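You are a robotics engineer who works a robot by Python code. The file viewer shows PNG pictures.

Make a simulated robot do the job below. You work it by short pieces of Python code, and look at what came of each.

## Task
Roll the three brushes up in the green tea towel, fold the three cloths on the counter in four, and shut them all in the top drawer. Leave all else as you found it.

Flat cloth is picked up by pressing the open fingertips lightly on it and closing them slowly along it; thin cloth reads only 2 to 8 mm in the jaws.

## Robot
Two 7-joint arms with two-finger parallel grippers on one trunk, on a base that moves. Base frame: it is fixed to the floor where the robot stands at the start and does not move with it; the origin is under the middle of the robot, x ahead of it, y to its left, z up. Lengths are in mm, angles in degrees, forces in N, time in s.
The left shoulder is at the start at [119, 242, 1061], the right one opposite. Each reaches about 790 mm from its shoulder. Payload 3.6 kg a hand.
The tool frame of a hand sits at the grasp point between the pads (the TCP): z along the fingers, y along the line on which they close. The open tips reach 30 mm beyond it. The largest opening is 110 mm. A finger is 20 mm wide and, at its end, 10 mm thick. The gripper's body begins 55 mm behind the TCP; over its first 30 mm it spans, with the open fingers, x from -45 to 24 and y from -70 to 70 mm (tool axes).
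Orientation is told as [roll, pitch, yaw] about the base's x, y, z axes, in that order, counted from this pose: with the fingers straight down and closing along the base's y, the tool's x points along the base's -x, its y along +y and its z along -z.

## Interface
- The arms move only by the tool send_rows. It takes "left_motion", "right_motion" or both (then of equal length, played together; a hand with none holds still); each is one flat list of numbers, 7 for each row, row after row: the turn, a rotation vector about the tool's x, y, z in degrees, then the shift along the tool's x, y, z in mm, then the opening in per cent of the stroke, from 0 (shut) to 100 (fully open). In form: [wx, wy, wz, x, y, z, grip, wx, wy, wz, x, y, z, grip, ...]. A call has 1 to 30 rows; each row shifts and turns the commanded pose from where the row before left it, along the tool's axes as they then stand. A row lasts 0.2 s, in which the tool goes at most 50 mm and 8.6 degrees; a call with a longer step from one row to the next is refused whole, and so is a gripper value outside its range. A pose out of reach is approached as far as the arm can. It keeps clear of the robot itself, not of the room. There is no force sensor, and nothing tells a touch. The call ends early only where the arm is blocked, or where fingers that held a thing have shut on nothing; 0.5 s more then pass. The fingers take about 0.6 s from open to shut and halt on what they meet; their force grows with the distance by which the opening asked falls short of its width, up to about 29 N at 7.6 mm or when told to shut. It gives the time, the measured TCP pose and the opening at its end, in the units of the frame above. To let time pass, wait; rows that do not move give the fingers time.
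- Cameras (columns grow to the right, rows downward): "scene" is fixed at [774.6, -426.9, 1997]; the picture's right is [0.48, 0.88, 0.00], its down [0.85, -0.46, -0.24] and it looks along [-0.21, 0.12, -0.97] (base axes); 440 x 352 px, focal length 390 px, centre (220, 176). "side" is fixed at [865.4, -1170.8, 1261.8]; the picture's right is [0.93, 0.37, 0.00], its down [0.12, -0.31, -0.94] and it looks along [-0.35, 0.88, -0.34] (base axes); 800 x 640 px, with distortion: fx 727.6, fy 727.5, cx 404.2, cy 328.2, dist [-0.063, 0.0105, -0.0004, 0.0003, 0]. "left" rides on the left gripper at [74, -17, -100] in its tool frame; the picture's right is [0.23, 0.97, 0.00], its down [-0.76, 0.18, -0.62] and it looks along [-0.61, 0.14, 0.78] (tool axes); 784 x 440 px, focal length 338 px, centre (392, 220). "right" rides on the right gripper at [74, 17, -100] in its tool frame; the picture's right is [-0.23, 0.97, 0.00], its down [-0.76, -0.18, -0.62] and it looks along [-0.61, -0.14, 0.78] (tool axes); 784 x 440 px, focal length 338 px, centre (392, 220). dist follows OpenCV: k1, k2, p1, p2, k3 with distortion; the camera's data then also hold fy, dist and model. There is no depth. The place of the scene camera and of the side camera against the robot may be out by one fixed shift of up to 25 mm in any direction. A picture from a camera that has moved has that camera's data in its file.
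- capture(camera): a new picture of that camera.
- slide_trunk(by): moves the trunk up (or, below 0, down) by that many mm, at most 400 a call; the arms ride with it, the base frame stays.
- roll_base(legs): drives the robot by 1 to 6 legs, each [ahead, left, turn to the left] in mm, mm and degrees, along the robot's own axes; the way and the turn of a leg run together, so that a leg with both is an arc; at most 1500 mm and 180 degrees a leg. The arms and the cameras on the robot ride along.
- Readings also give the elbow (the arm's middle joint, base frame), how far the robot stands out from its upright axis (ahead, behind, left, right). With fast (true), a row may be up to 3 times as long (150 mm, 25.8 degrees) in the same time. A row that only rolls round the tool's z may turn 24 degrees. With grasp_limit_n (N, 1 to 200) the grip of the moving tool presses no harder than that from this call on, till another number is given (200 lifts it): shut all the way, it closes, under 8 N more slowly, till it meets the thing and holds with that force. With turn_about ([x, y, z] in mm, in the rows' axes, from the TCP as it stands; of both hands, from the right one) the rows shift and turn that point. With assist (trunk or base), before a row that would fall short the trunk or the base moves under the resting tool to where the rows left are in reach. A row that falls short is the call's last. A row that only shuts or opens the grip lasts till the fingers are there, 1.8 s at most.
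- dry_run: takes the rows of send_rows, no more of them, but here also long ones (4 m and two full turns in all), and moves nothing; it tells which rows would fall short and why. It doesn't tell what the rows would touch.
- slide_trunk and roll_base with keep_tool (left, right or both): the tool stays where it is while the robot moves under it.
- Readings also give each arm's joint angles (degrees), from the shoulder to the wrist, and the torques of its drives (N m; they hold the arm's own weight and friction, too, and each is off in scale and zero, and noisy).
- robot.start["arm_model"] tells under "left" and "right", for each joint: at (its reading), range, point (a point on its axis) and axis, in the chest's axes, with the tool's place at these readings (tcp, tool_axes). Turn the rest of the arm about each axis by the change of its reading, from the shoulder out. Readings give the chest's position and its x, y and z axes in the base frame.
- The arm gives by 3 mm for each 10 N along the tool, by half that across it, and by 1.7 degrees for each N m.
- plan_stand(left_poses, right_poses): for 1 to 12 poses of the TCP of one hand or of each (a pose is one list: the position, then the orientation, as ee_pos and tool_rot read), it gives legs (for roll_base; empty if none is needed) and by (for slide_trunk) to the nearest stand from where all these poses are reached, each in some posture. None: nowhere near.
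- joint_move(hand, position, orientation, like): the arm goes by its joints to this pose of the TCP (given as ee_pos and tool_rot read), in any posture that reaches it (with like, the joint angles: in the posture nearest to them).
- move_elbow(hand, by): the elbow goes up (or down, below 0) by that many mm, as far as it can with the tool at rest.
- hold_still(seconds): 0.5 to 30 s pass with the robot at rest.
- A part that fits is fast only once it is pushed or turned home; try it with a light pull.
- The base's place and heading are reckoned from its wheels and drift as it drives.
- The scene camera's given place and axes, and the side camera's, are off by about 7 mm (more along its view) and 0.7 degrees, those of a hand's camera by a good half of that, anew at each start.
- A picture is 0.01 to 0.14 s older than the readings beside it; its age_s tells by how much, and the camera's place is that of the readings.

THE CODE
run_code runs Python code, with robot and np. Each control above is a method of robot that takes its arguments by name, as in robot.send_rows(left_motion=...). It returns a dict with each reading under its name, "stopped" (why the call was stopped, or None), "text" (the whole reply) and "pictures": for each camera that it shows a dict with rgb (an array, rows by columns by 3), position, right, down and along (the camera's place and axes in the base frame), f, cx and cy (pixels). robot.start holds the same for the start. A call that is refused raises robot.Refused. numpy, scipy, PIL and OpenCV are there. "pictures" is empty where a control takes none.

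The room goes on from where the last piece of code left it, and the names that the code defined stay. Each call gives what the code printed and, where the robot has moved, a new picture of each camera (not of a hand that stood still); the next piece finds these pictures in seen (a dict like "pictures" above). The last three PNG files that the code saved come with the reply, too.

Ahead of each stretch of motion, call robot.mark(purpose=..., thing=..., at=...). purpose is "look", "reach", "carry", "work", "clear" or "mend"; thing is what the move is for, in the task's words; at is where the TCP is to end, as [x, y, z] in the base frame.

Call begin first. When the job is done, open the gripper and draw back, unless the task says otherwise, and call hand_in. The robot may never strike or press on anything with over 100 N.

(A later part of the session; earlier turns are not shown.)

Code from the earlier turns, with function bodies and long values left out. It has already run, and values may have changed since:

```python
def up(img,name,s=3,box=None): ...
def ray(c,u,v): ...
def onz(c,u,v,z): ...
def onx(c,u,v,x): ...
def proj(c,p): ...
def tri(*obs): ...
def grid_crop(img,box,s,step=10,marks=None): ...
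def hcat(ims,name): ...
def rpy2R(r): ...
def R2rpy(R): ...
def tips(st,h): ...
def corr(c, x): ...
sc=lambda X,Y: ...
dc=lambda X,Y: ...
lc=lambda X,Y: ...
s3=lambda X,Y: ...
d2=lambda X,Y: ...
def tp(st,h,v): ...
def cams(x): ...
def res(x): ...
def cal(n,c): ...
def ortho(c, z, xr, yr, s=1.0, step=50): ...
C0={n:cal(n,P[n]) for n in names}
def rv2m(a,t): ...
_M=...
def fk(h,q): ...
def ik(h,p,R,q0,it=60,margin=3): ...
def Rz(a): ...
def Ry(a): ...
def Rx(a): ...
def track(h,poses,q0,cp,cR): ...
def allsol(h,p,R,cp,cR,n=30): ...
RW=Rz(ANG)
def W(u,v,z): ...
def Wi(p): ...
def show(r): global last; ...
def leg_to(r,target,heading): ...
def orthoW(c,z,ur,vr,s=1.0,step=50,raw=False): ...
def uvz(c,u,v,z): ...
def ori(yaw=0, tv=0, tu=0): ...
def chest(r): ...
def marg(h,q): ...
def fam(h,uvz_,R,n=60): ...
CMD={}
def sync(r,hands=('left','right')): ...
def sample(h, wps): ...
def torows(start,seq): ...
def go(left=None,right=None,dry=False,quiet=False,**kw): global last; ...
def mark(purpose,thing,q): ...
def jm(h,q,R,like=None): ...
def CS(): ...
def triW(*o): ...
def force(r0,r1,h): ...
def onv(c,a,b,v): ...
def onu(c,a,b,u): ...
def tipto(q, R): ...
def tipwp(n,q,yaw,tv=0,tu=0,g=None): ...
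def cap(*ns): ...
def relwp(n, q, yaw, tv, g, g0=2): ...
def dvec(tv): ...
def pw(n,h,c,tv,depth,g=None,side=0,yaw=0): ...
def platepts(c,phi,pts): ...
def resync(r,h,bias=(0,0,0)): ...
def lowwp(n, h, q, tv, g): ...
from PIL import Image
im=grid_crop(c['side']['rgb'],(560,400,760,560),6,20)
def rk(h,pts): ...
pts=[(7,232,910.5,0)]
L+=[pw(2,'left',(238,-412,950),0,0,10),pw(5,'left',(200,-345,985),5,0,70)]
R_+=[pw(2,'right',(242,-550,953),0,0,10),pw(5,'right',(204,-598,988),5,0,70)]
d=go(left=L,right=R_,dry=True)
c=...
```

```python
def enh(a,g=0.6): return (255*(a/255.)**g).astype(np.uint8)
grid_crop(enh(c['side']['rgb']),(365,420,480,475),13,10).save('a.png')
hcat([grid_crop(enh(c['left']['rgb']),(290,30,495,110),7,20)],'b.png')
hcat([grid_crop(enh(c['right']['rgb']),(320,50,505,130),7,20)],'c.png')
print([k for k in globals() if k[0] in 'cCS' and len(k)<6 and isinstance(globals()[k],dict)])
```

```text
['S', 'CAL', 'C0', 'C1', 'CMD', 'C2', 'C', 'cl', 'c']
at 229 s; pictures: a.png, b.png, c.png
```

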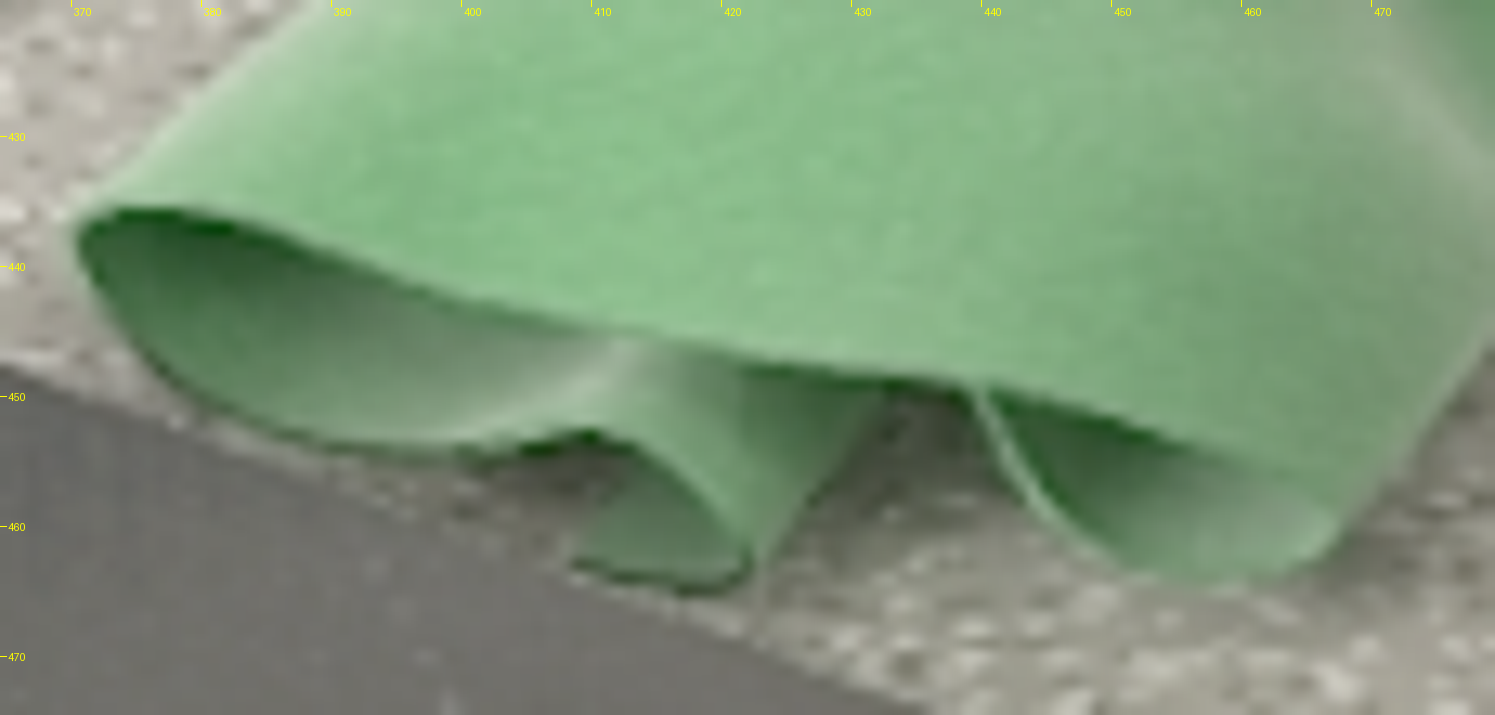

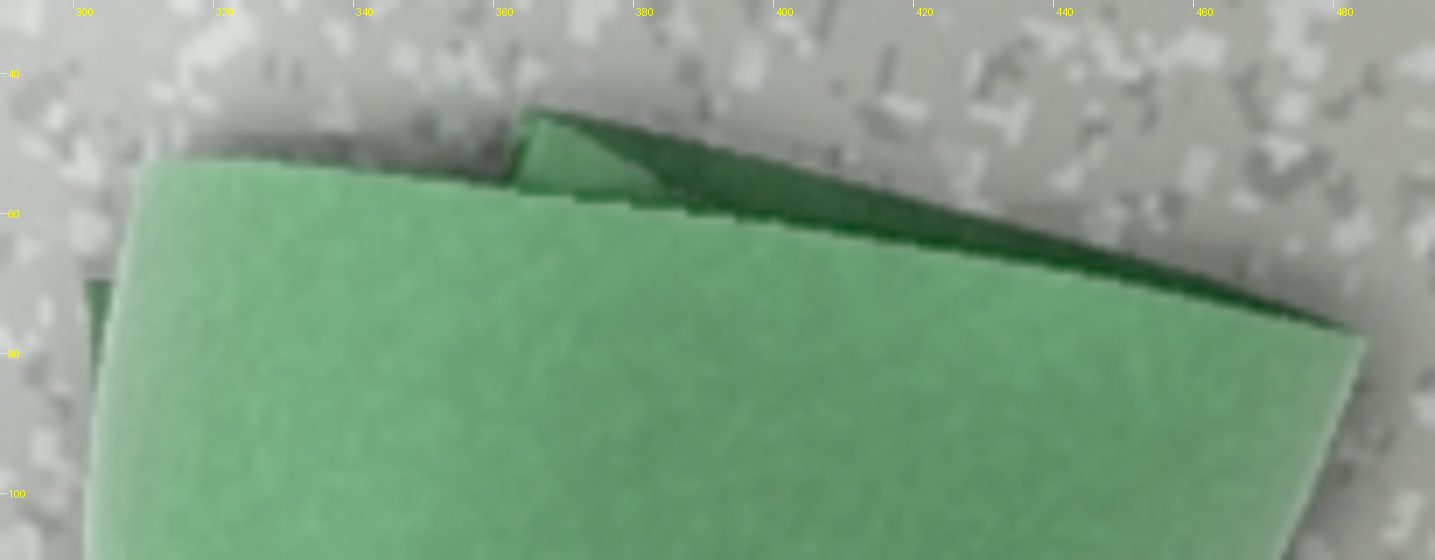

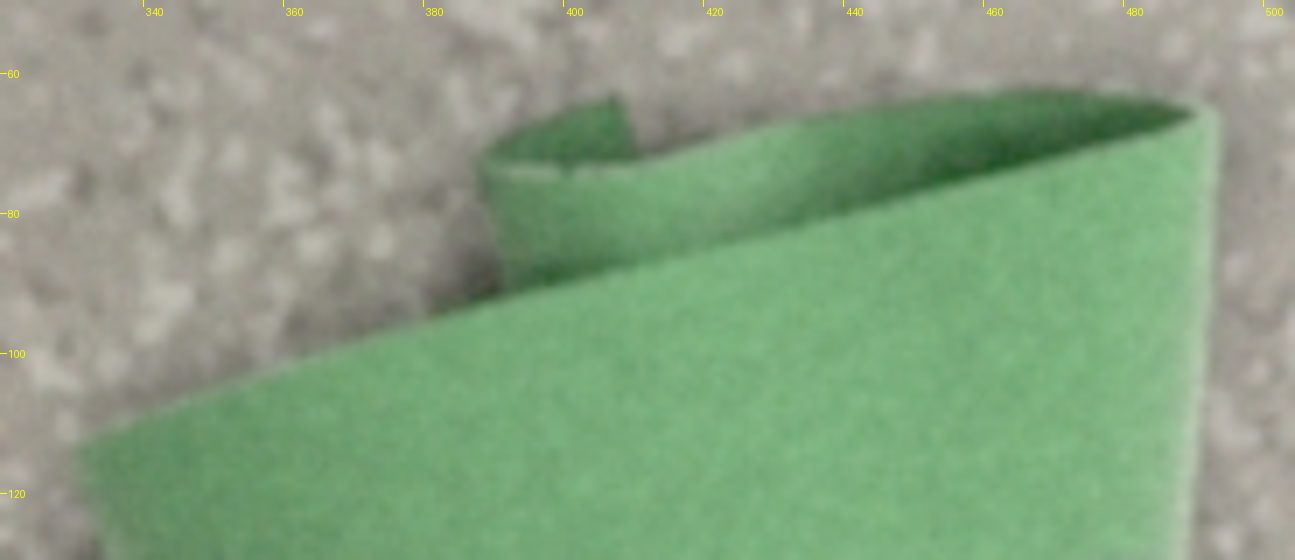

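```python
L=[pw(3,'left',(203,-343,935),5,0,86),pw(3,'left',(203,-343,911),5,0,86)]
R_=[pw(3,'right',(201,-589,938),5,0,84),pw(3,'right',(201,-589,914),5,0,84)]
L2=[pw(9,'left',(201,-349,909.5),0,0,0),(2,None,None,0)]
R2=[pw(9,'right',(204,-583,912.5),0,0,0),(2,None,None,0)]
d=go(left=L+L2,right=R_+R2,dry=True)
if 'every row is in reach' in d['text']:
    mark('reach','the two ends of the rolled tea towel',L[-1][1])
    r=go(left=L,right=R_)
    c1=cap('side','left','right')
    lag=[(RW.T@(np.array(r[h+'_ee_pos'])-CMD[h][0]))[2] for h in('left','right')]
    if max(lag)<3:
        r=go(left=L2,right=R2)
    c=cap('scene','side','left','right')
    hcat([Image.fromarray(c1['left']['rgb']),Image.fromarray(c1['right']['rgb'])],'b.png')
    hcat([grid_crop(c1['side']['rgb'],(360,330,600,510),3.5,20),grid_crop(c['side']['rgb'],(360,330,600,510),3.5,20)],'a.png')
```

```text
left rows 17 max turn 0.6 max step 20.2
right rows 17 max turn 0.6 max step 20.6
every row is in reach
t 230.2 stopped None
left uvz [ 205.6 -343.3  941. ] rot [ -5.1   0.  -94.3] grip 86.1 q [  71.1   28.7  -72.6   89.3  113.1 -119.7    7.4] tq [14.8, 0.93, 6.67, 1.79, 0.05, -0.04, -0.13]
right uvz [ 203.1 -589.   944.8] rot [ 5.1  0.1 85.9] grip 84.0 q [  69.8   22.4  -70.2   87.3  112.9 -124.1   12.9] tq [14.16, 0.17, 5.57, 2.43, -0.02, 0.0, 0.0]
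left lag [-0.  -0.3  0.1] 0.1
right lag [-0.5  0.   0.9] 0.2
t 232.5 stopped None
left uvz [ 200.5 -349.6  940.7] rot [  0.2  -0.2 -94.3] grip 18.9 q [  69.5   30.1  -72.2   95.   106.6 -116.9    9.4] tq [12.26, 1.18, 5.62, 1.51, 0.14, -0.21, -0.21]
right uvz [ 203.5 -582.9  945.5] rot [-0.1  0.  85.6] grip 7.6 q [  68.8   22.9  -70.    91.3  106.8 -121.8   14.2] tq [12.71, -0.01, 4.79, 2.32, -0.24, 0.08, 0.06]
left lag [-0.5 -0.6  1.2] 0.3
right lag [-0.5  0.1  3. ] 0.2
at 233 s; pictures: scene, right, left, side, b.png, a.png
```

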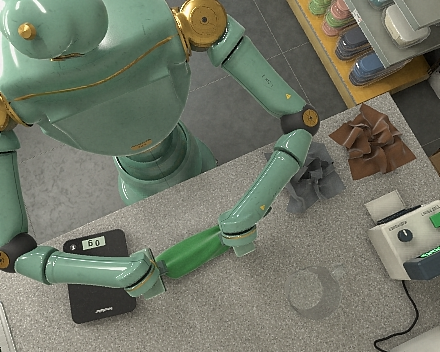

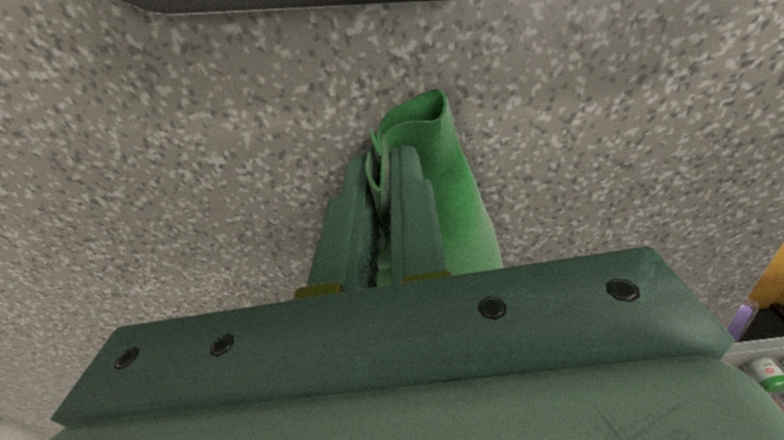

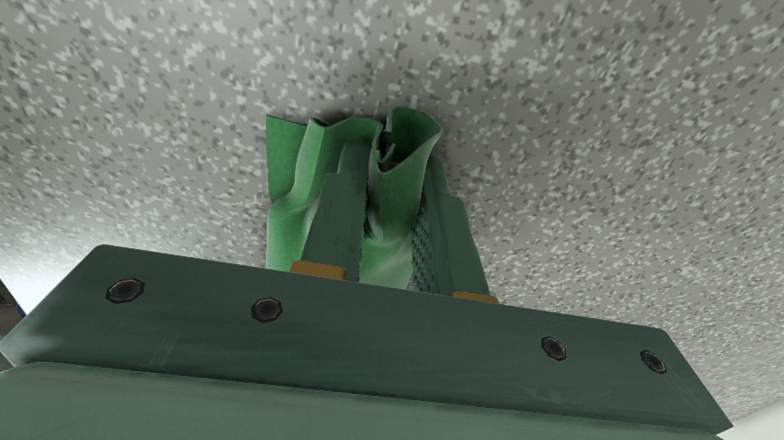

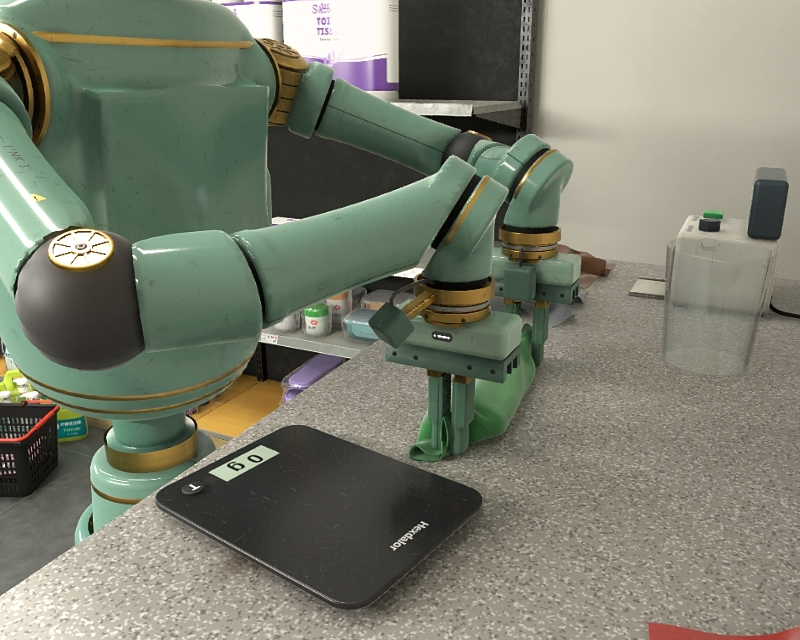

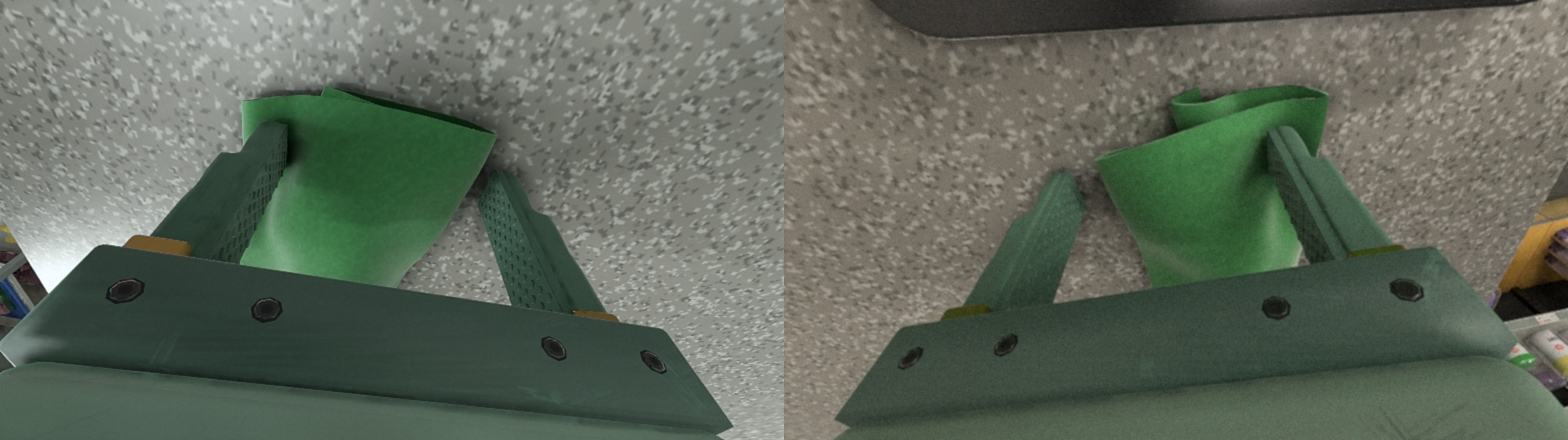

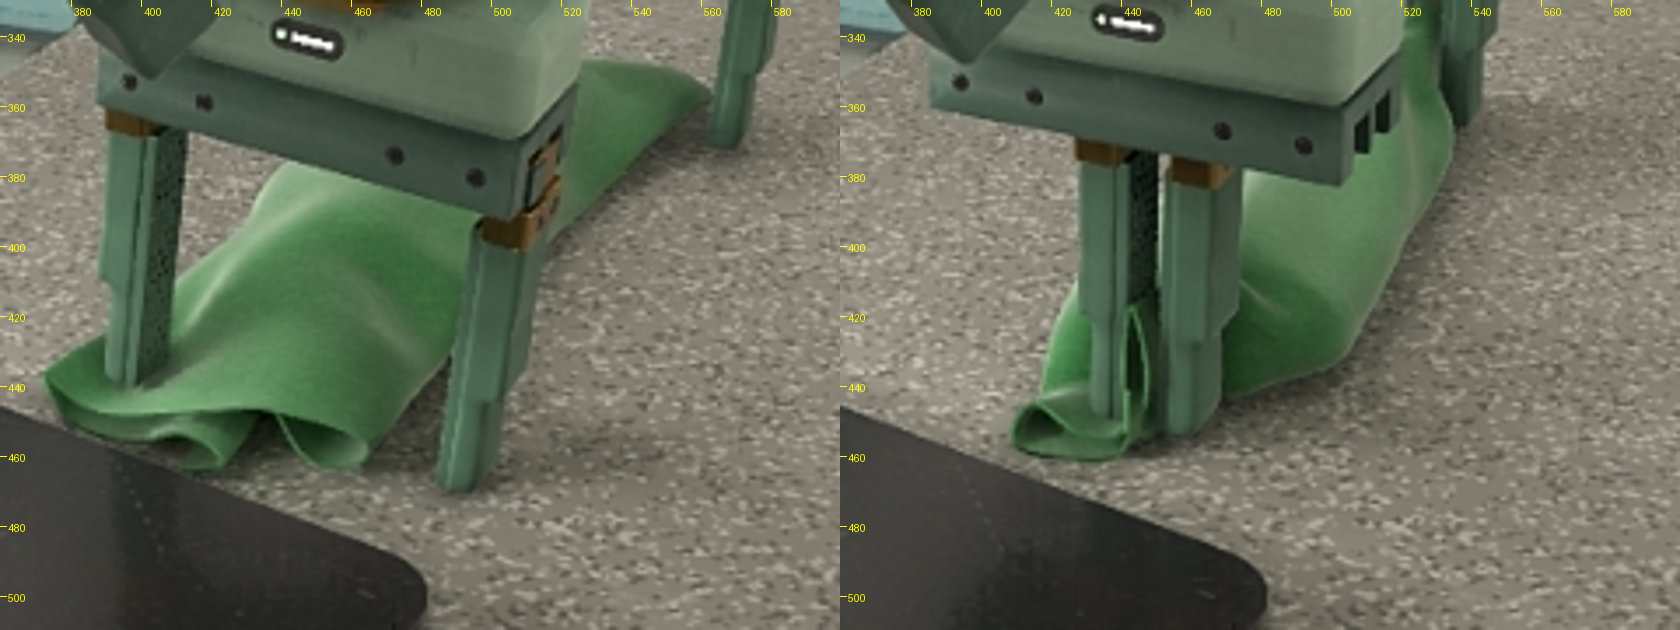

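```python
hcat([grid_crop(enh(c['left']['rgb']),(255,90,475,260),4.5,20),grid_crop(enh(c['right']['rgb']),(340,80,480,250),4.5,20)],'b.png')
grid_crop(enh(c['side']['rgb']),(400,400,490,470),12,10).save('a.png')
```

```text
at 233 s; pictures: b.png, a.png
```

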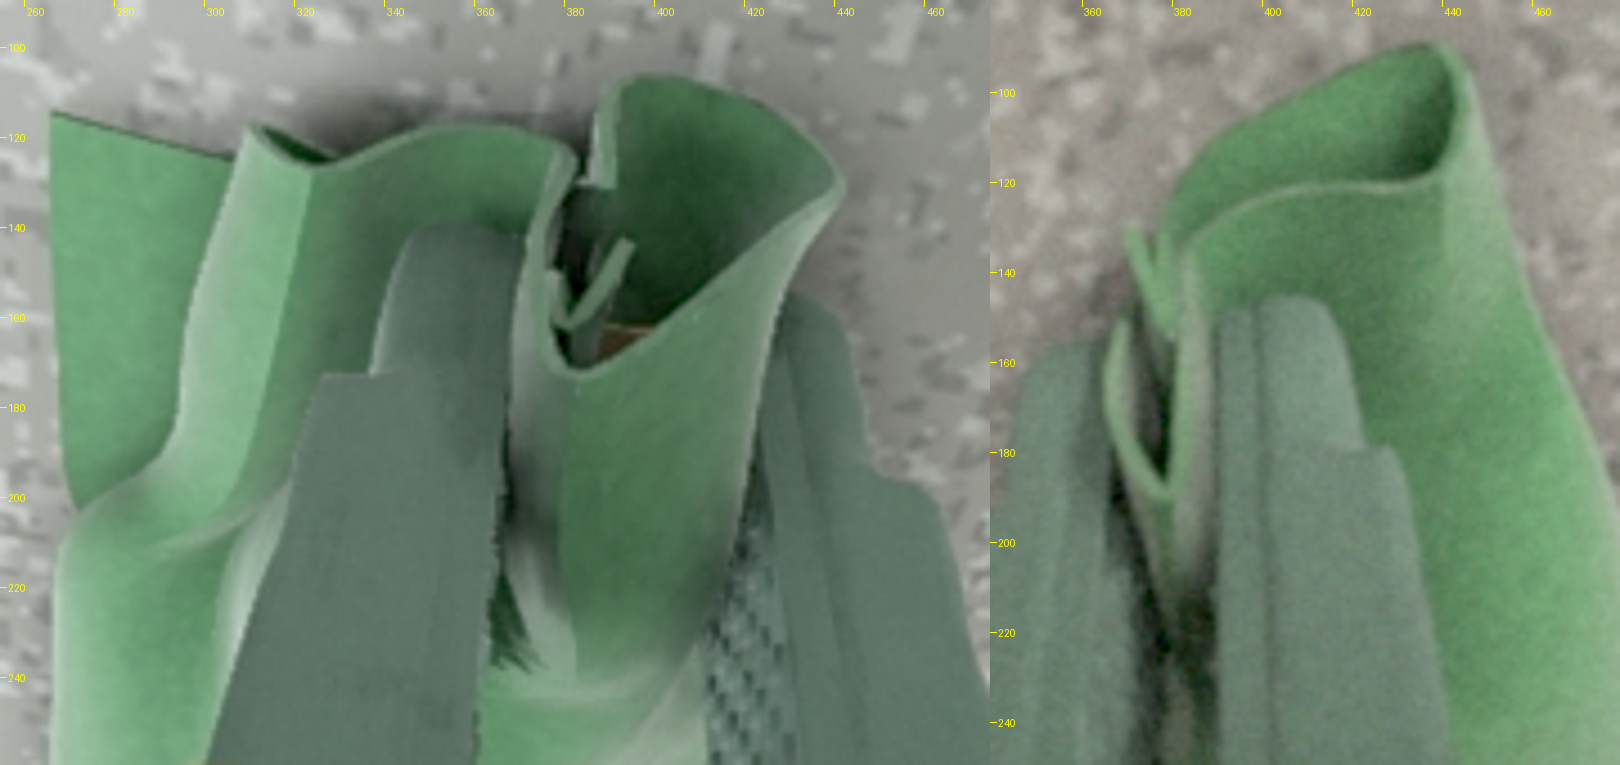

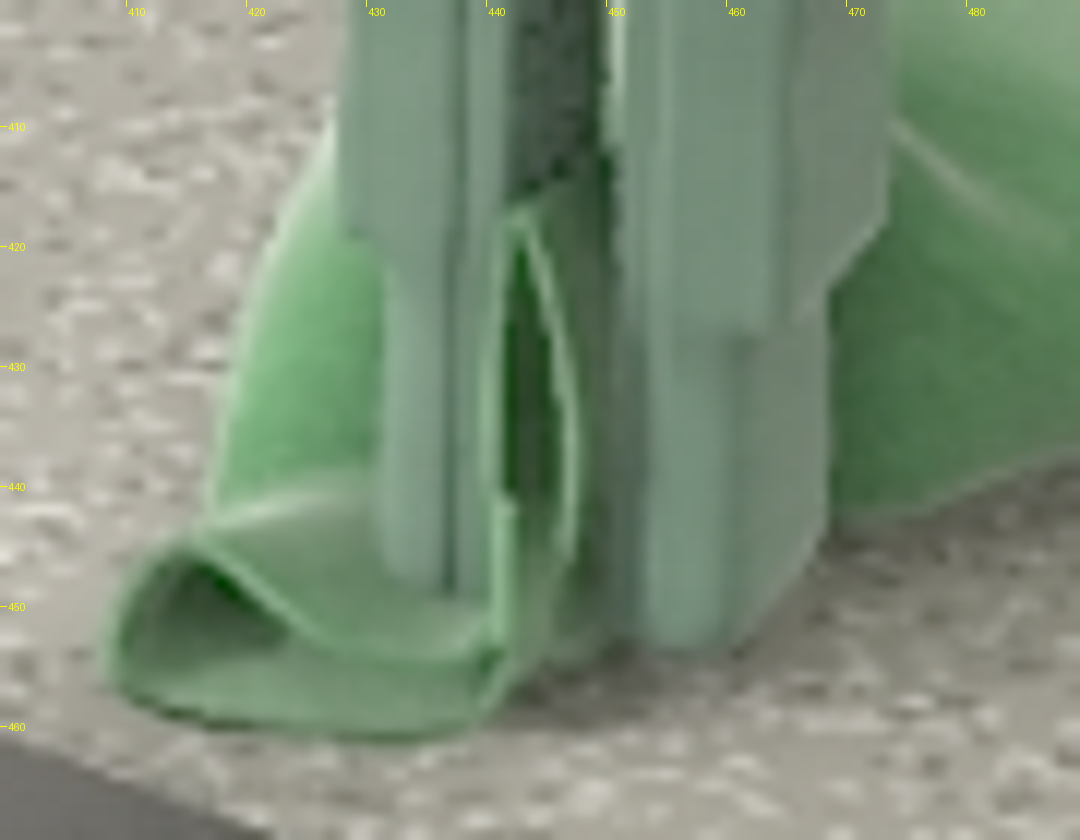

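```python
L=[pw(7,'left',(215,-347,1000),0,0,0)]
R_=[pw(7,'right',(218,-584,1003),0,0,0)]
mark('work','roll the brushes up in the green tea towel',L[-1][1])
r=go(left=L,right=R_)
c=cap('scene','side','left','right')
hcat([grid_crop(enh(c['side']['rgb'],.8),(380,250,600,480),4,20),orthoW(c['scene'],990,(100,320),(-660,-280),2.0)],'a.png')
```

```text
t 234.6 stopped None
left uvz [ 214.8 -347.5 1030.6] rot [  0.2  -0.2 -94.1] grip 16.5 q [  82.8   30.5  -73.9   94.8  122.3 -124.    15.1] tq [14.21, -0.14, 7.1, 1.19, 0.21, -0.01, -0.35]
right uvz [ 217.5 -584.3 1033. ] rot [ 0.   0.1 85.5] grip 6.8 q [  81.2   23.1  -71.1   90.8  122.5 -129.1   20.5] tq [15.28, 0.76, 6.89, 1.59, -0.19, -0.01, 0.0]
left lag [-0.2 -0.5  0.6] 0.3
right lag [-0.5 -0.3  0. ] 0.2
at 235 s; pictures: scene, right, left, side, a.png
```

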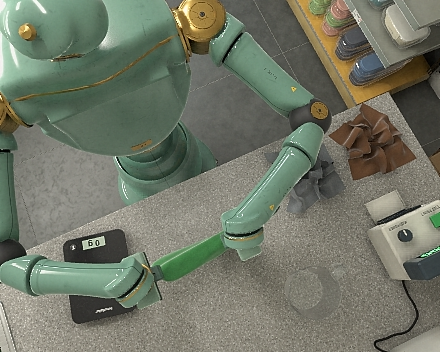

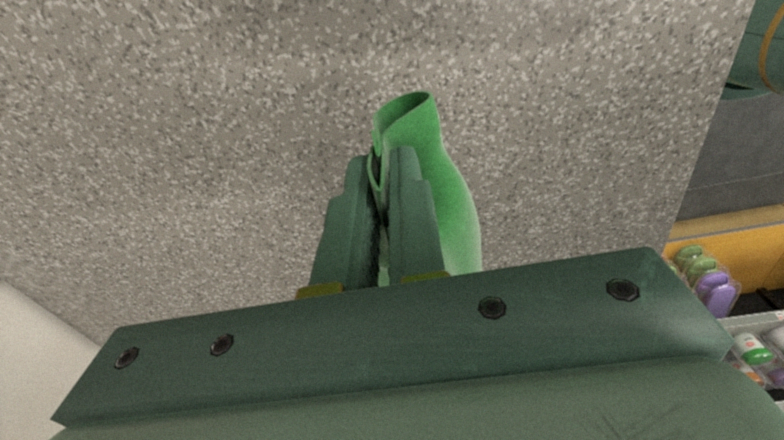

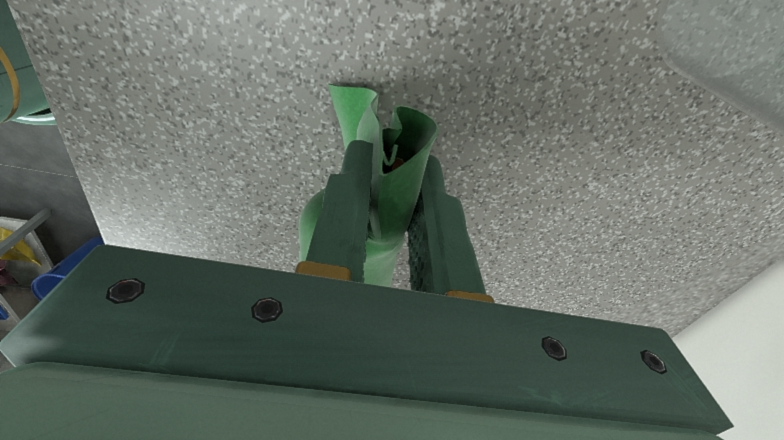

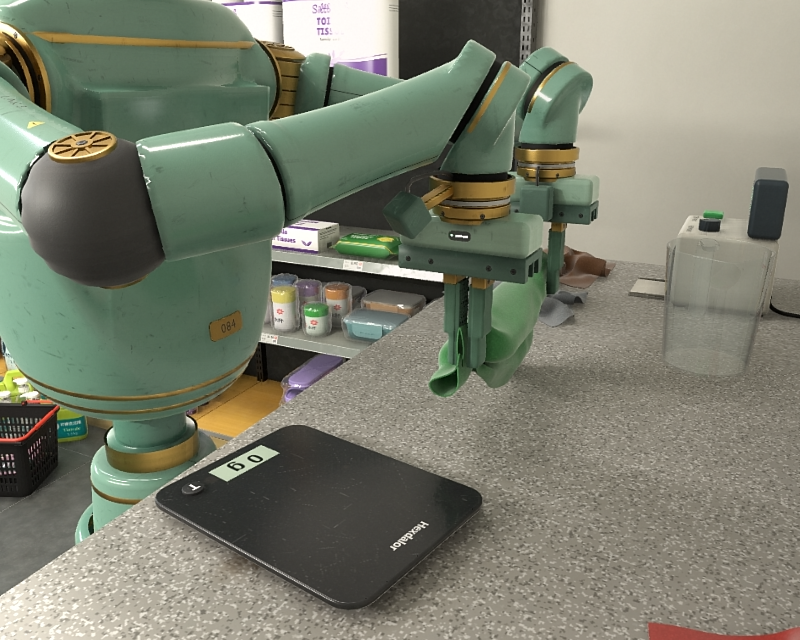

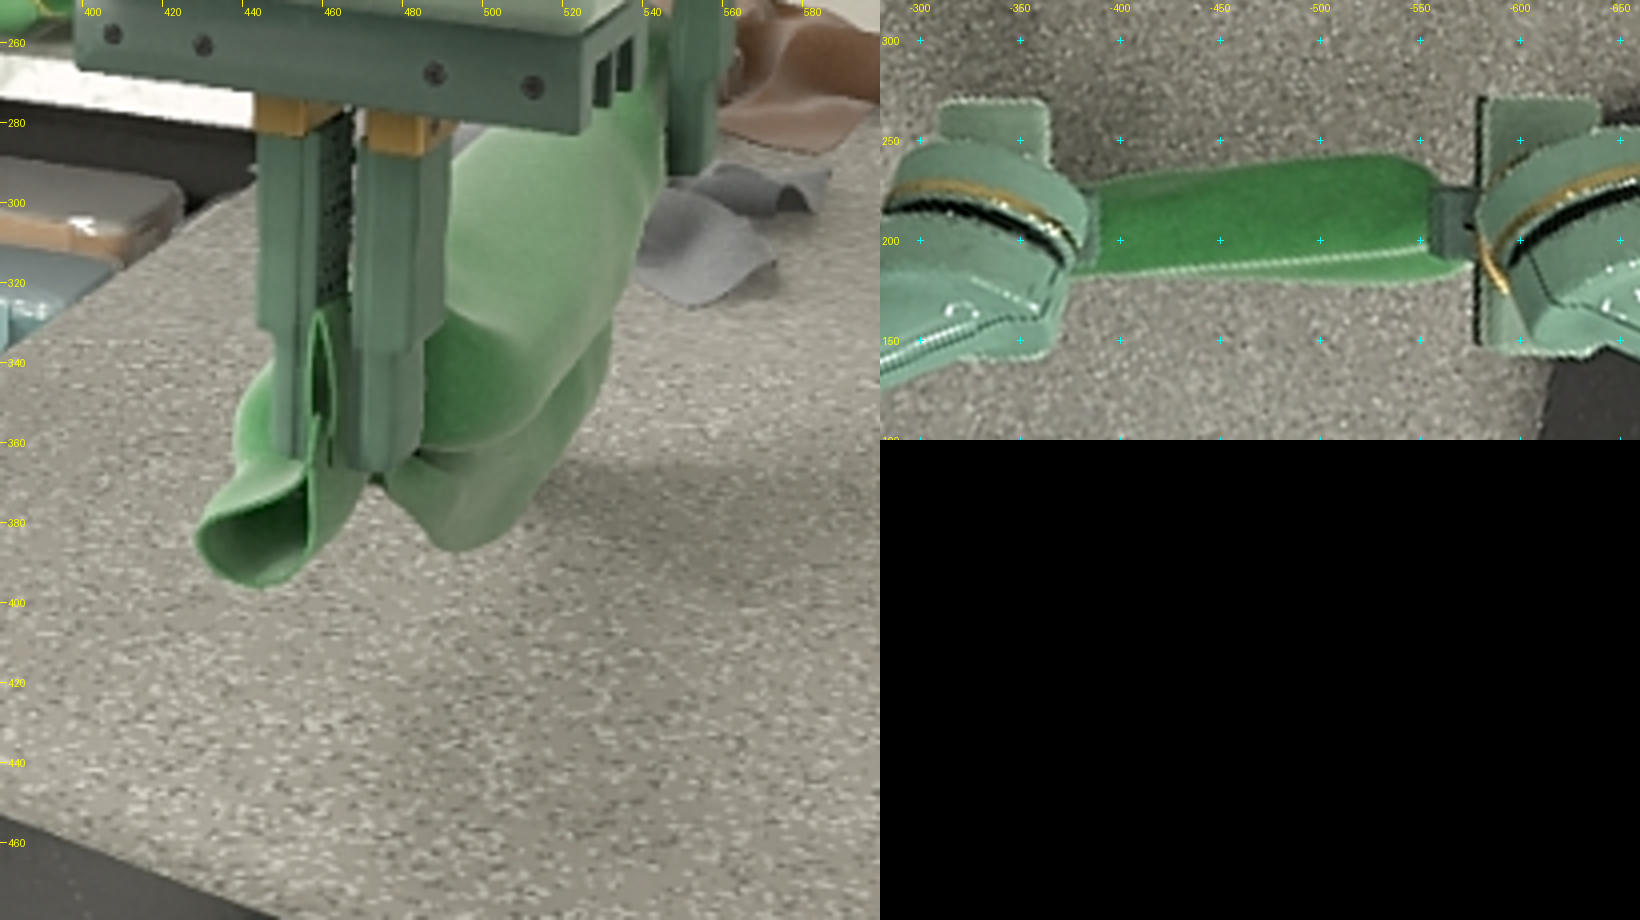

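```python
for v in (-325,-335,-345): print(v,onv(c['left'],330,86,v),onv(c['left'],376,91,v))
for z in (905,920,935,950): print(z,uvz(c['left'],330,86,z),uvz(c['left'],376,91,z))
print([onv(c['side'],497,387,v) for v in (-560,-520,-480,-440)])
print([onv(c['side'],531,335,v) for v in (-420,-380,-340)])
grid_crop(enh(c['left']['rgb']),(280,70,470,290),4.5,20).save('a.png')
```

```text
-325 [ 184.7 -325.   988.4] [ 203.  -325.   981.8]
-335 [ 181.8 -335.   959.7] [ 204.  -335.   951.7]
-345 [ 179. -345.  931.] [ 205.  -345.   921.5]
905 [ 176.4 -354.   905. ] [ 205.6 -350.5  905. ]
920 [ 177.9 -348.8  920. ] [ 205.1 -345.5  920. ]
935 [ 179.4 -343.6  935. ] [ 204.6 -340.5  935. ]
950 [ 180.9 -338.4  950. ] [ 204.1 -335.6  950. ]
[array([ 239.2, -560. ,  970.4]), array([ 226.2, -520. ,  951.9]), array([ 213.2, -480. ,  933.3]), array([ 200.2, -440. ,  914.8])]
[array([ 229.6, -420. ,  973.1]), array([ 218.6, -380. ,  958.3]), array([ 207.6, -340. ,  943.5])]
at 235 s; pictures: a.png
```

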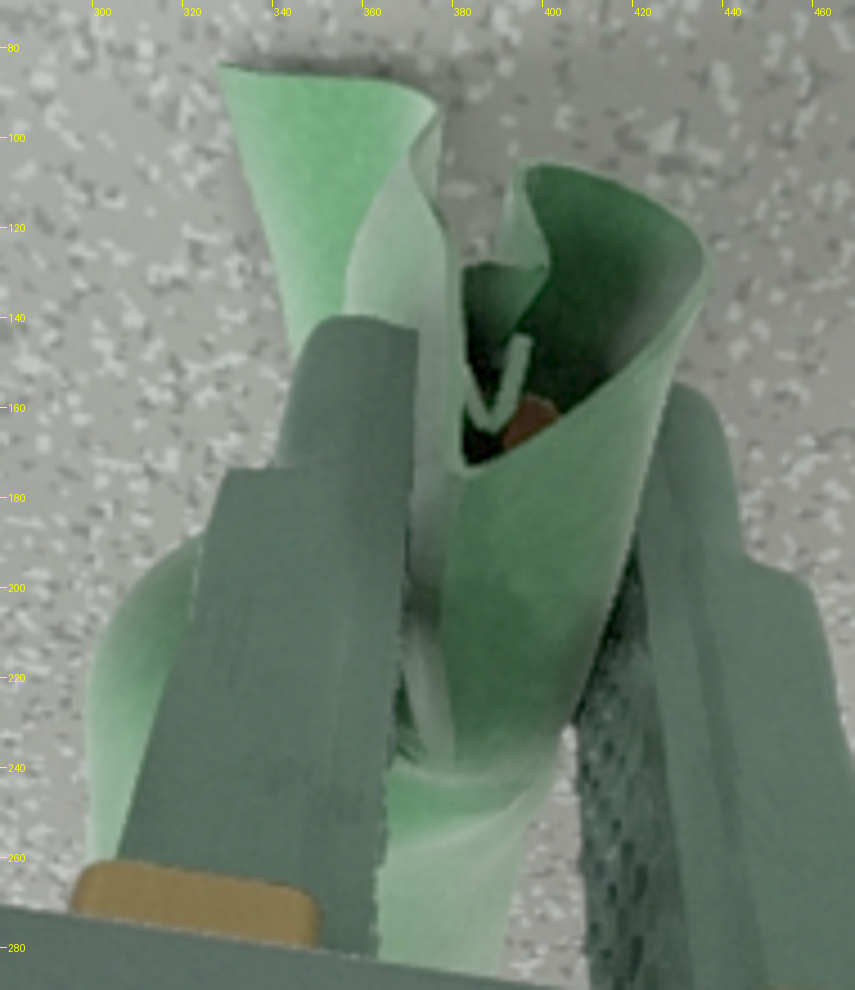

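```python
pts=[(4,258,1047,10),(7,185,985,30),(4,138,948,40),(4,150,922,42)]
L=[pw(n,'left',(u,-342,z),tv,0,0) for n,u,z,tv in pts]
R_=[pw(n,'right',(u+3,-579,z+(3 if i<3 else 1)),tv,0,0) for i,(n,u,z,tv) in enumerate(pts)]
d=go(left=L,right=R_,dry=True)
if 'every row is in reach' in d['text']:
    mark('work','roll the brushes up in the green tea towel',L[-1][1])
    r=go(left=L,right=R_)
    c=cap('scene','side','left','right')
    hcat([grid_crop(enh(c['side']['rgb'],.8),(320,300,560,480),4,20),orthoW(c['scene'],925,(40,300),(-660,-280),2.0)],'a.png')
```

```text
left rows 19 max turn 2.9 max step 21.2
right rows 19 max turn 2.9 max step 21.2
every row is in reach
t 238.9 stopped None
left uvz [ 169.1 -342.5  944.8] rot [-41.8  -0.1 -94.4] grip 16.2 q [  80.    18.4  -89.5   59.9  162.1 -140.9    9. ] tq [15.5, 0.69, 5.63, 0.69, 0.35, -0.07, -0.2]
right uvz [ 172.7 -579.2  945.5] rot [41.9  0.  85.9] grip 6.8 q [  78.2    9.9  -85.2   52.8  161.7 -144.6   13.9] tq [16.63, 0.47, 4.11, 0.92, 0.17, -0.13, 0.12]
left lag [-0.9 -0.5  0.5] 0.3
right lag [-0.4 -0.2  0.2] 0.2
at 239 s; pictures: scene, right, left, side, a.png
```

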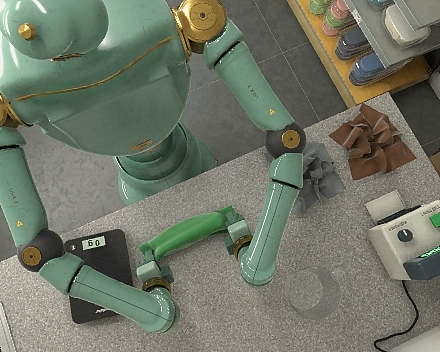

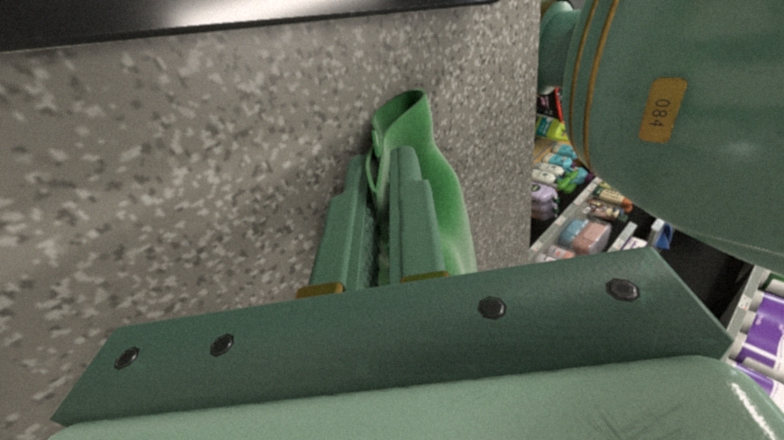

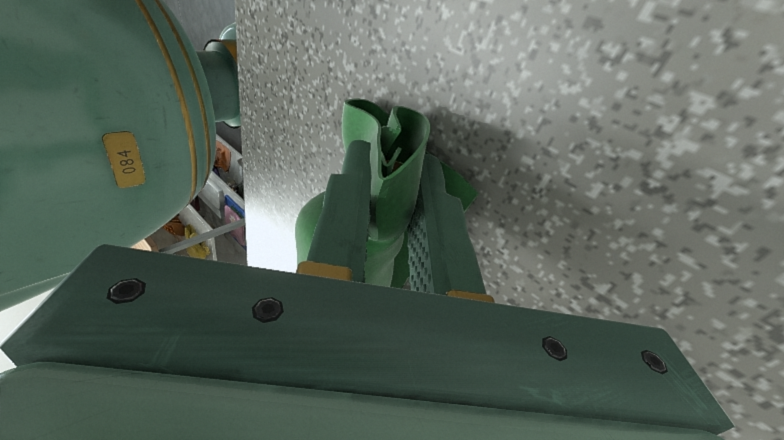

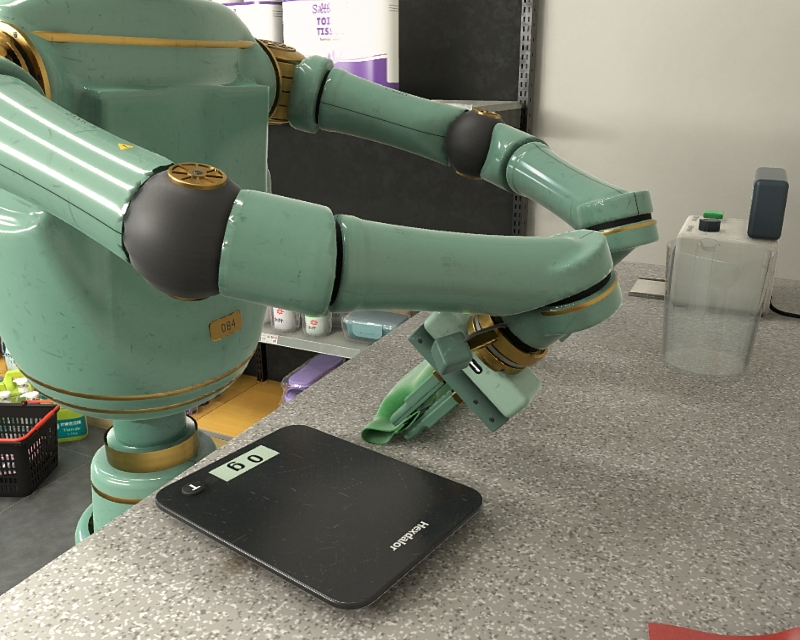

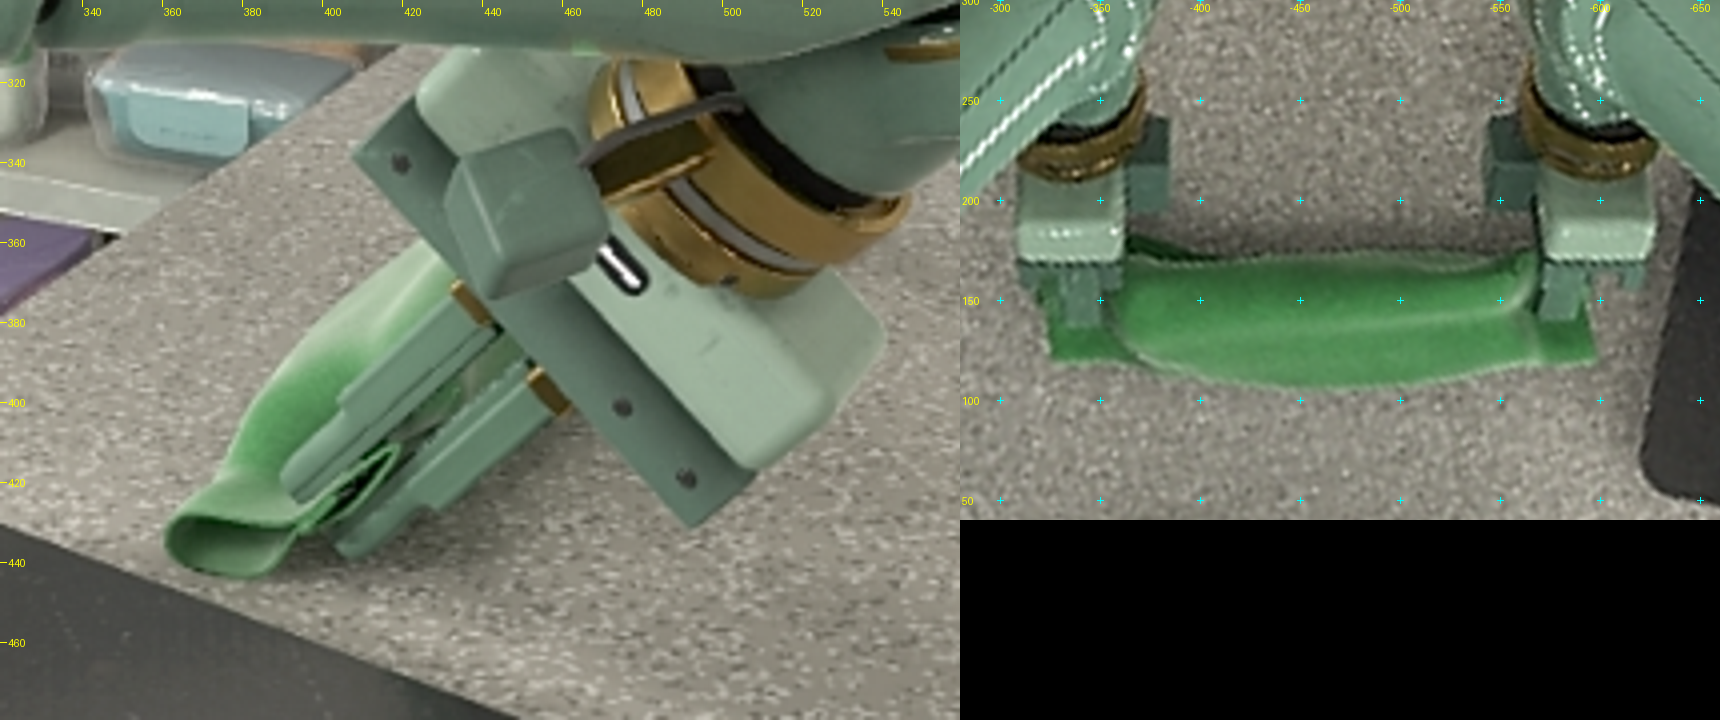

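```python
for h in('left','right'): print(h,[ (j['range']) for j in robot.start['arm_model'][h]['joints']] if 'joints' in robot.start['arm_model'][h] else robot.start['arm_model'][h].keys())
for u,tv in ((85,42),(85,38),(95,40)):
    L=[pw(3,'left',(120,-341,929),(tv+42)/2,0,0),pw(3,'left',(u,-340,922),tv,0,0)]
    R_=[pw(3,'right',(123,-578,930),(tv+42)/2,0,0),pw(3,'right',(u+3,-577,923),tv,0,0)]
    d=go(left=L,right=R_,dry=True)
hcat([Image.fromarray(C0['side']['rgb']),Image.fromarray(C0['right']['rgb'])],'a.png')
```

```text
left dict_keys(['at', 'range', 'point', 'axis', 'slides', 'tcp', 'tool_axes'])
right dict_keys(['at', 'range', 'point', 'axis', 'slides', 'tcp', 'tool_axes'])
left rows 6 max turn 0.0 max step 14.0
right rows 6 max turn 0.0 max step 14.0
every row is in reach
left rows 6 max turn 0.7 max step 14.2
right rows 6 max turn 0.7 max step 14.2
every row is in reach
left rows 6 max turn 0.3 max step 12.3
right rows 6 max turn 0.3 max step 12.3
every row is in reach
at 239 s; pictures: scene, side, a.png
```

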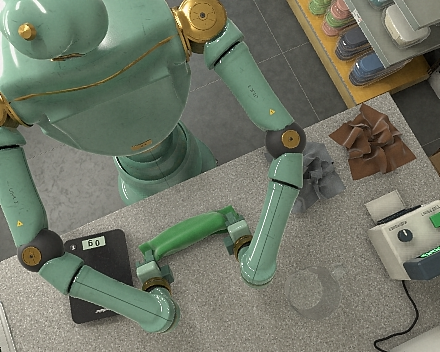

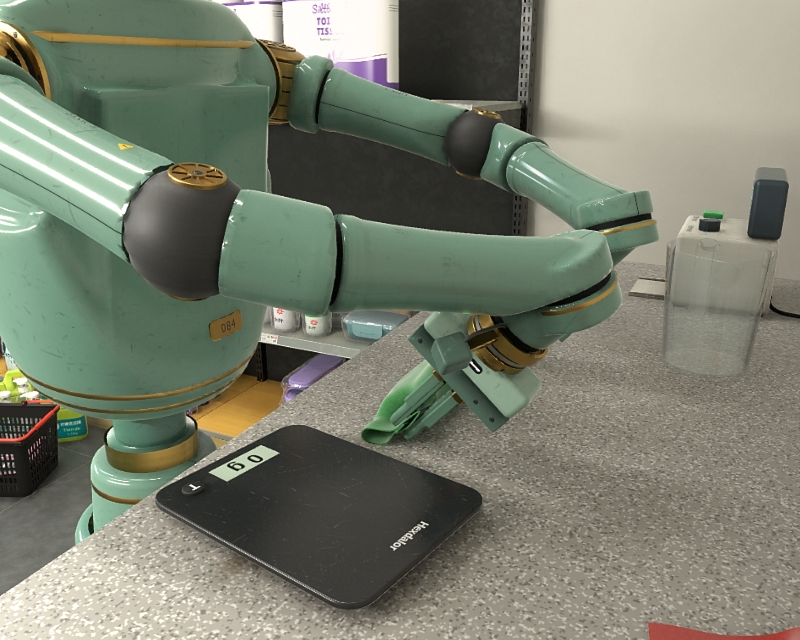

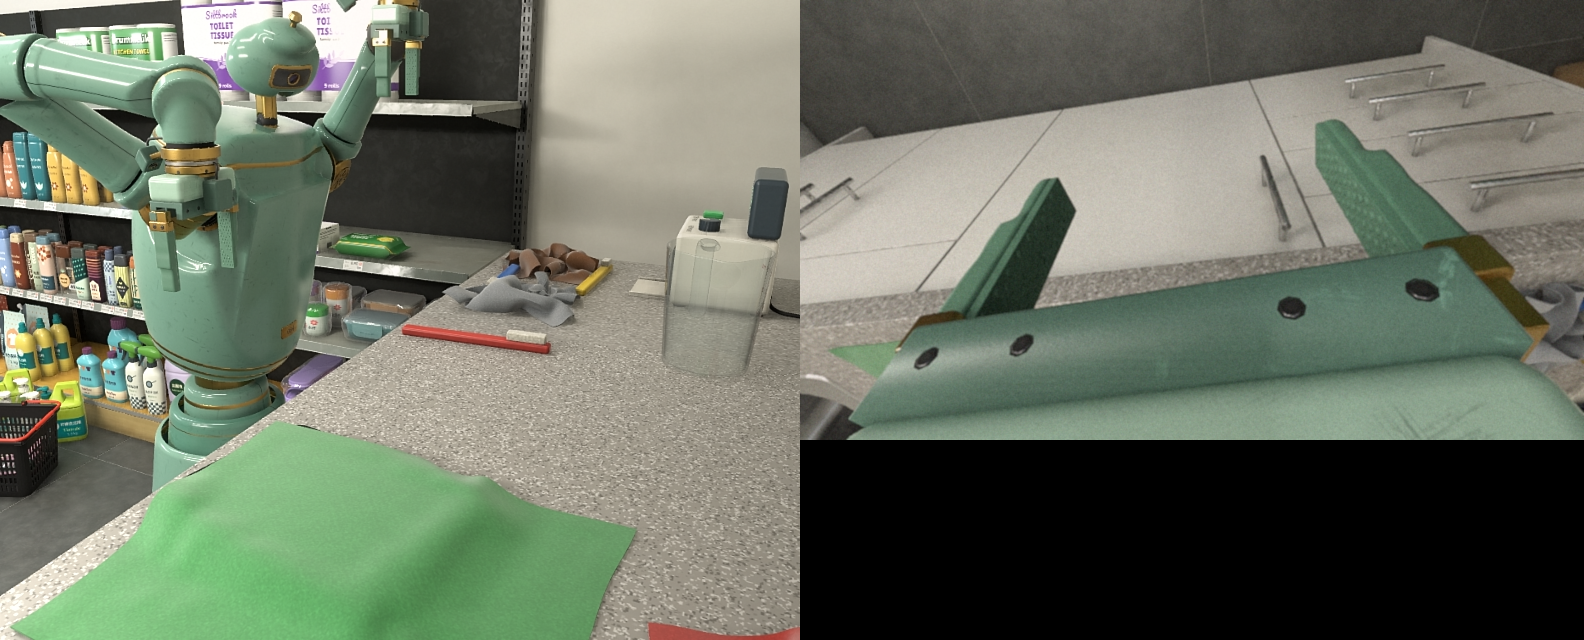

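```python
print(_M['left']['rg'].T,_M['right']['rg'].T)
cl_=(88,-340,922);cr_=(91,-577,923)
L=[pw(3,'left',(120,-341,928),42,0,0),pw(3,'left',cl_,42,0,0)]
R_=[pw(3,'right',(123,-578,929),42,0,0),pw(3,'right',cr_,42,0,0)]
L2=[pw(1,'left',cl_,42,0,20),pw(2,'left',cl_,42,-2,42,side=-12),pw(3,'left',cl_,42,-55,42,side=-14)]
R2=[pw(1,'right',cr_,42,0,11),pw(2,'right',cr_,42,-2,36,side=-13),pw(3,'right',cr_,42,-55,40,side=-15)]
L3=[tipwp(13,(230,-390,1020),-90,0,0,42)]
R3=[tipwp(13,(385,-750,1005),0,-20,0,42)]
d=go(left=L+L2+L3,right=R_+R2+R3,dry=True)
if 'every row is in reach' in d['text']:
    mark('carry','the rolled tea towel with the brushes',L[-1][1])
    r=go(left=L,right=R_,quiet=True)
    if not r['stopped']:
        mark('clear','the rolled tea towel with the brushes',L2[-1][1])
        r=go(left=L2,right=R2,quiet=True)
        c1=cap('scene','side','left','right')
        mark('reach','the red cloth',R3[-1][1])
        r=go(left=L3,right=R3)
        c=cap('scene','side','left','right')
        hcat([grid_crop(enh(c['side']['rgb'],.8),(280,300,480,460),4,20),orthoW(c['scene'],925,(0,260),(-660,-280),2.0)],'a.png')
        hcat([Image.fromarray(c1['left']['rgb']),Image.fromarray(c1['right']['rgb'])],'b.png')
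        orthoW(c['right'],908,(360,640),(-980,-680),3,25).save('c.png')
```

```text
[[ -66.  -23. -147.    2. -164. -164. -172.]
 [ 170.  147.  147.  144.  164.  164.  172.]] [[ -66.  -23. -147.    2. -164. -164. -172.]
 [ 170.  147.  147.  144.  164.  164.  172.]]
left rows 25 max turn 3.2 max step 20.6
right rows 25 max turn 8.1 max step 29.0
left hand would fall short: row 12 (row 12: joint 5 at its end (1 is at the shoulder); short by 18.0 mm and 0.0 degrees; another posture of the arm reaches the last pose; with assist the robot looks for a place from which the rows are in reach)
right hand would fall short: row 12 (row 12: joint 5 at its end (1 is at the shoulder); short by 18.0 mm and 0.0 degrees; another posture of the arm reaches the last pose; with assist the robot looks for a place from which the rows are in reach)
at 239 s; pictures: scene, side
```

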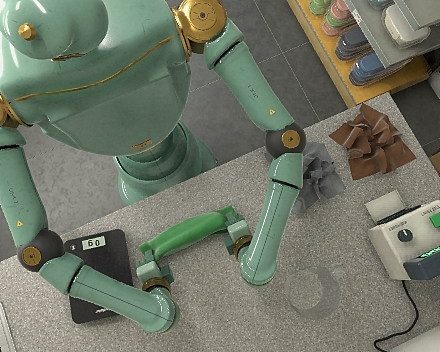

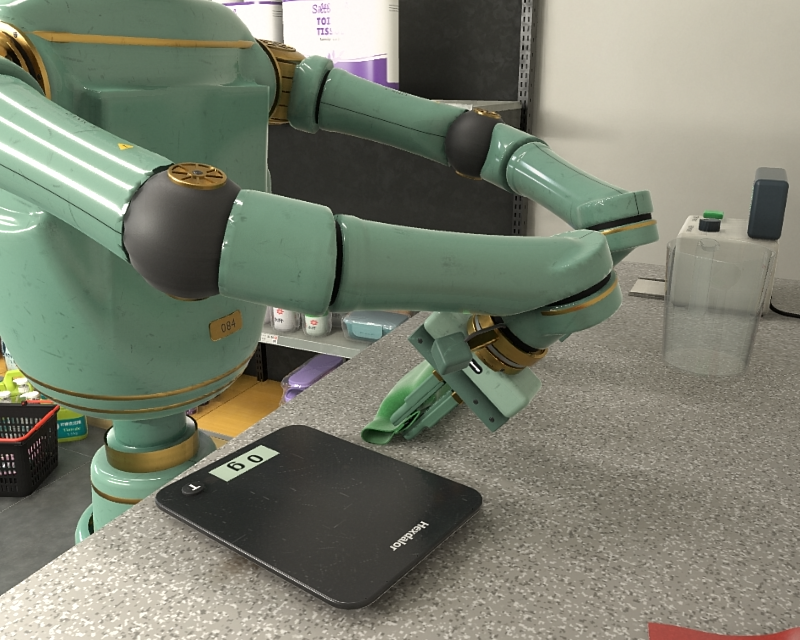

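```python
L2=[pw(1,'left',cl_,41,0,20),pw(2,'left',cl_,39,-2,42,side=-12),pw(3,'left',cl_,31,-55,42,side=-6)]
R2=[pw(1,'right',cr_,41,0,11),pw(2,'right',cr_,39,-2,36,side=-13),pw(3,'right',cr_,31,-55,40,side=-7)]
def ok(d): return 'every row is in reach' in d['text']
d=go(left=L+L2+L3,right=R_+R2+R3,dry=True)
if ok(d):
    mark('carry','the rolled tea towel with the brushes',L[-1][1])
    r=go(left=L,right=R_,quiet=True)
    if not r['stopped']:
        mark('clear','the rolled tea towel with the brushes',L2[-1][1])
        r=go(left=L2,right=R2,quiet=True)
        c1=cap('scene','side','left','right')
        mark('reach','the red cloth',R3[-1][1])
        r=go(left=L3,right=R3)
        c=cap('scene','side','left','right')
        hcat([grid_crop(enh(c['side']['rgb'],.8),(280,300,480,460),4,20),orthoW(c['scene'],925,(0,260),(-660,-280),2.0)],'a.png')
        hcat([Image.fromarray(c1['left']['rgb']),Image.fromarray(c1['right']['rgb'])],'b.png')
        orthoW(c['right'],908,(360,640),(-980,-680),3,25).save('c.png')
```

```text
left rows 25 max turn 2.7 max step 20.0
right rows 25 max turn 7.7 max step 29.7
every row is in reach
left lag [ 0.1 -0.2  0.5] 0.2
right lag [-0.8  0.1  0.5] 0.2
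left lag [-0.5 -0.5  0.4] 0.2
right lag [-0.4  0.5  0.9] 0.4
t 246.7 stopped None
left uvz [ 229.5 -389.9 1050.7] rot [  0.   -0.1 -94.3] grip 42.1 q [  85.8   22.3  -74.    87.   124.5 -126.4   16.9] tq [15.38, 0.67, 6.84, 0.32, 0.0, 0.03, -0.14]
right uvz [ 375.  -750.1 1034. ] rot [  0.2 -20.   -4.4] grip 41.6 q [ 83.4  32.7 -70.2  66.4  93.8 -95.9  60.2] tq [16.82, 1.94, 6.06, 2.28, -0.06, 0.09, 0.07]
left lag [-0.5  0.1  0.7] 0.1
right lag [ 0.3 -0.1  0.8] 0.2
at 247 s; pictures: scene, right, left, side, a.png, b.png, c.png
```

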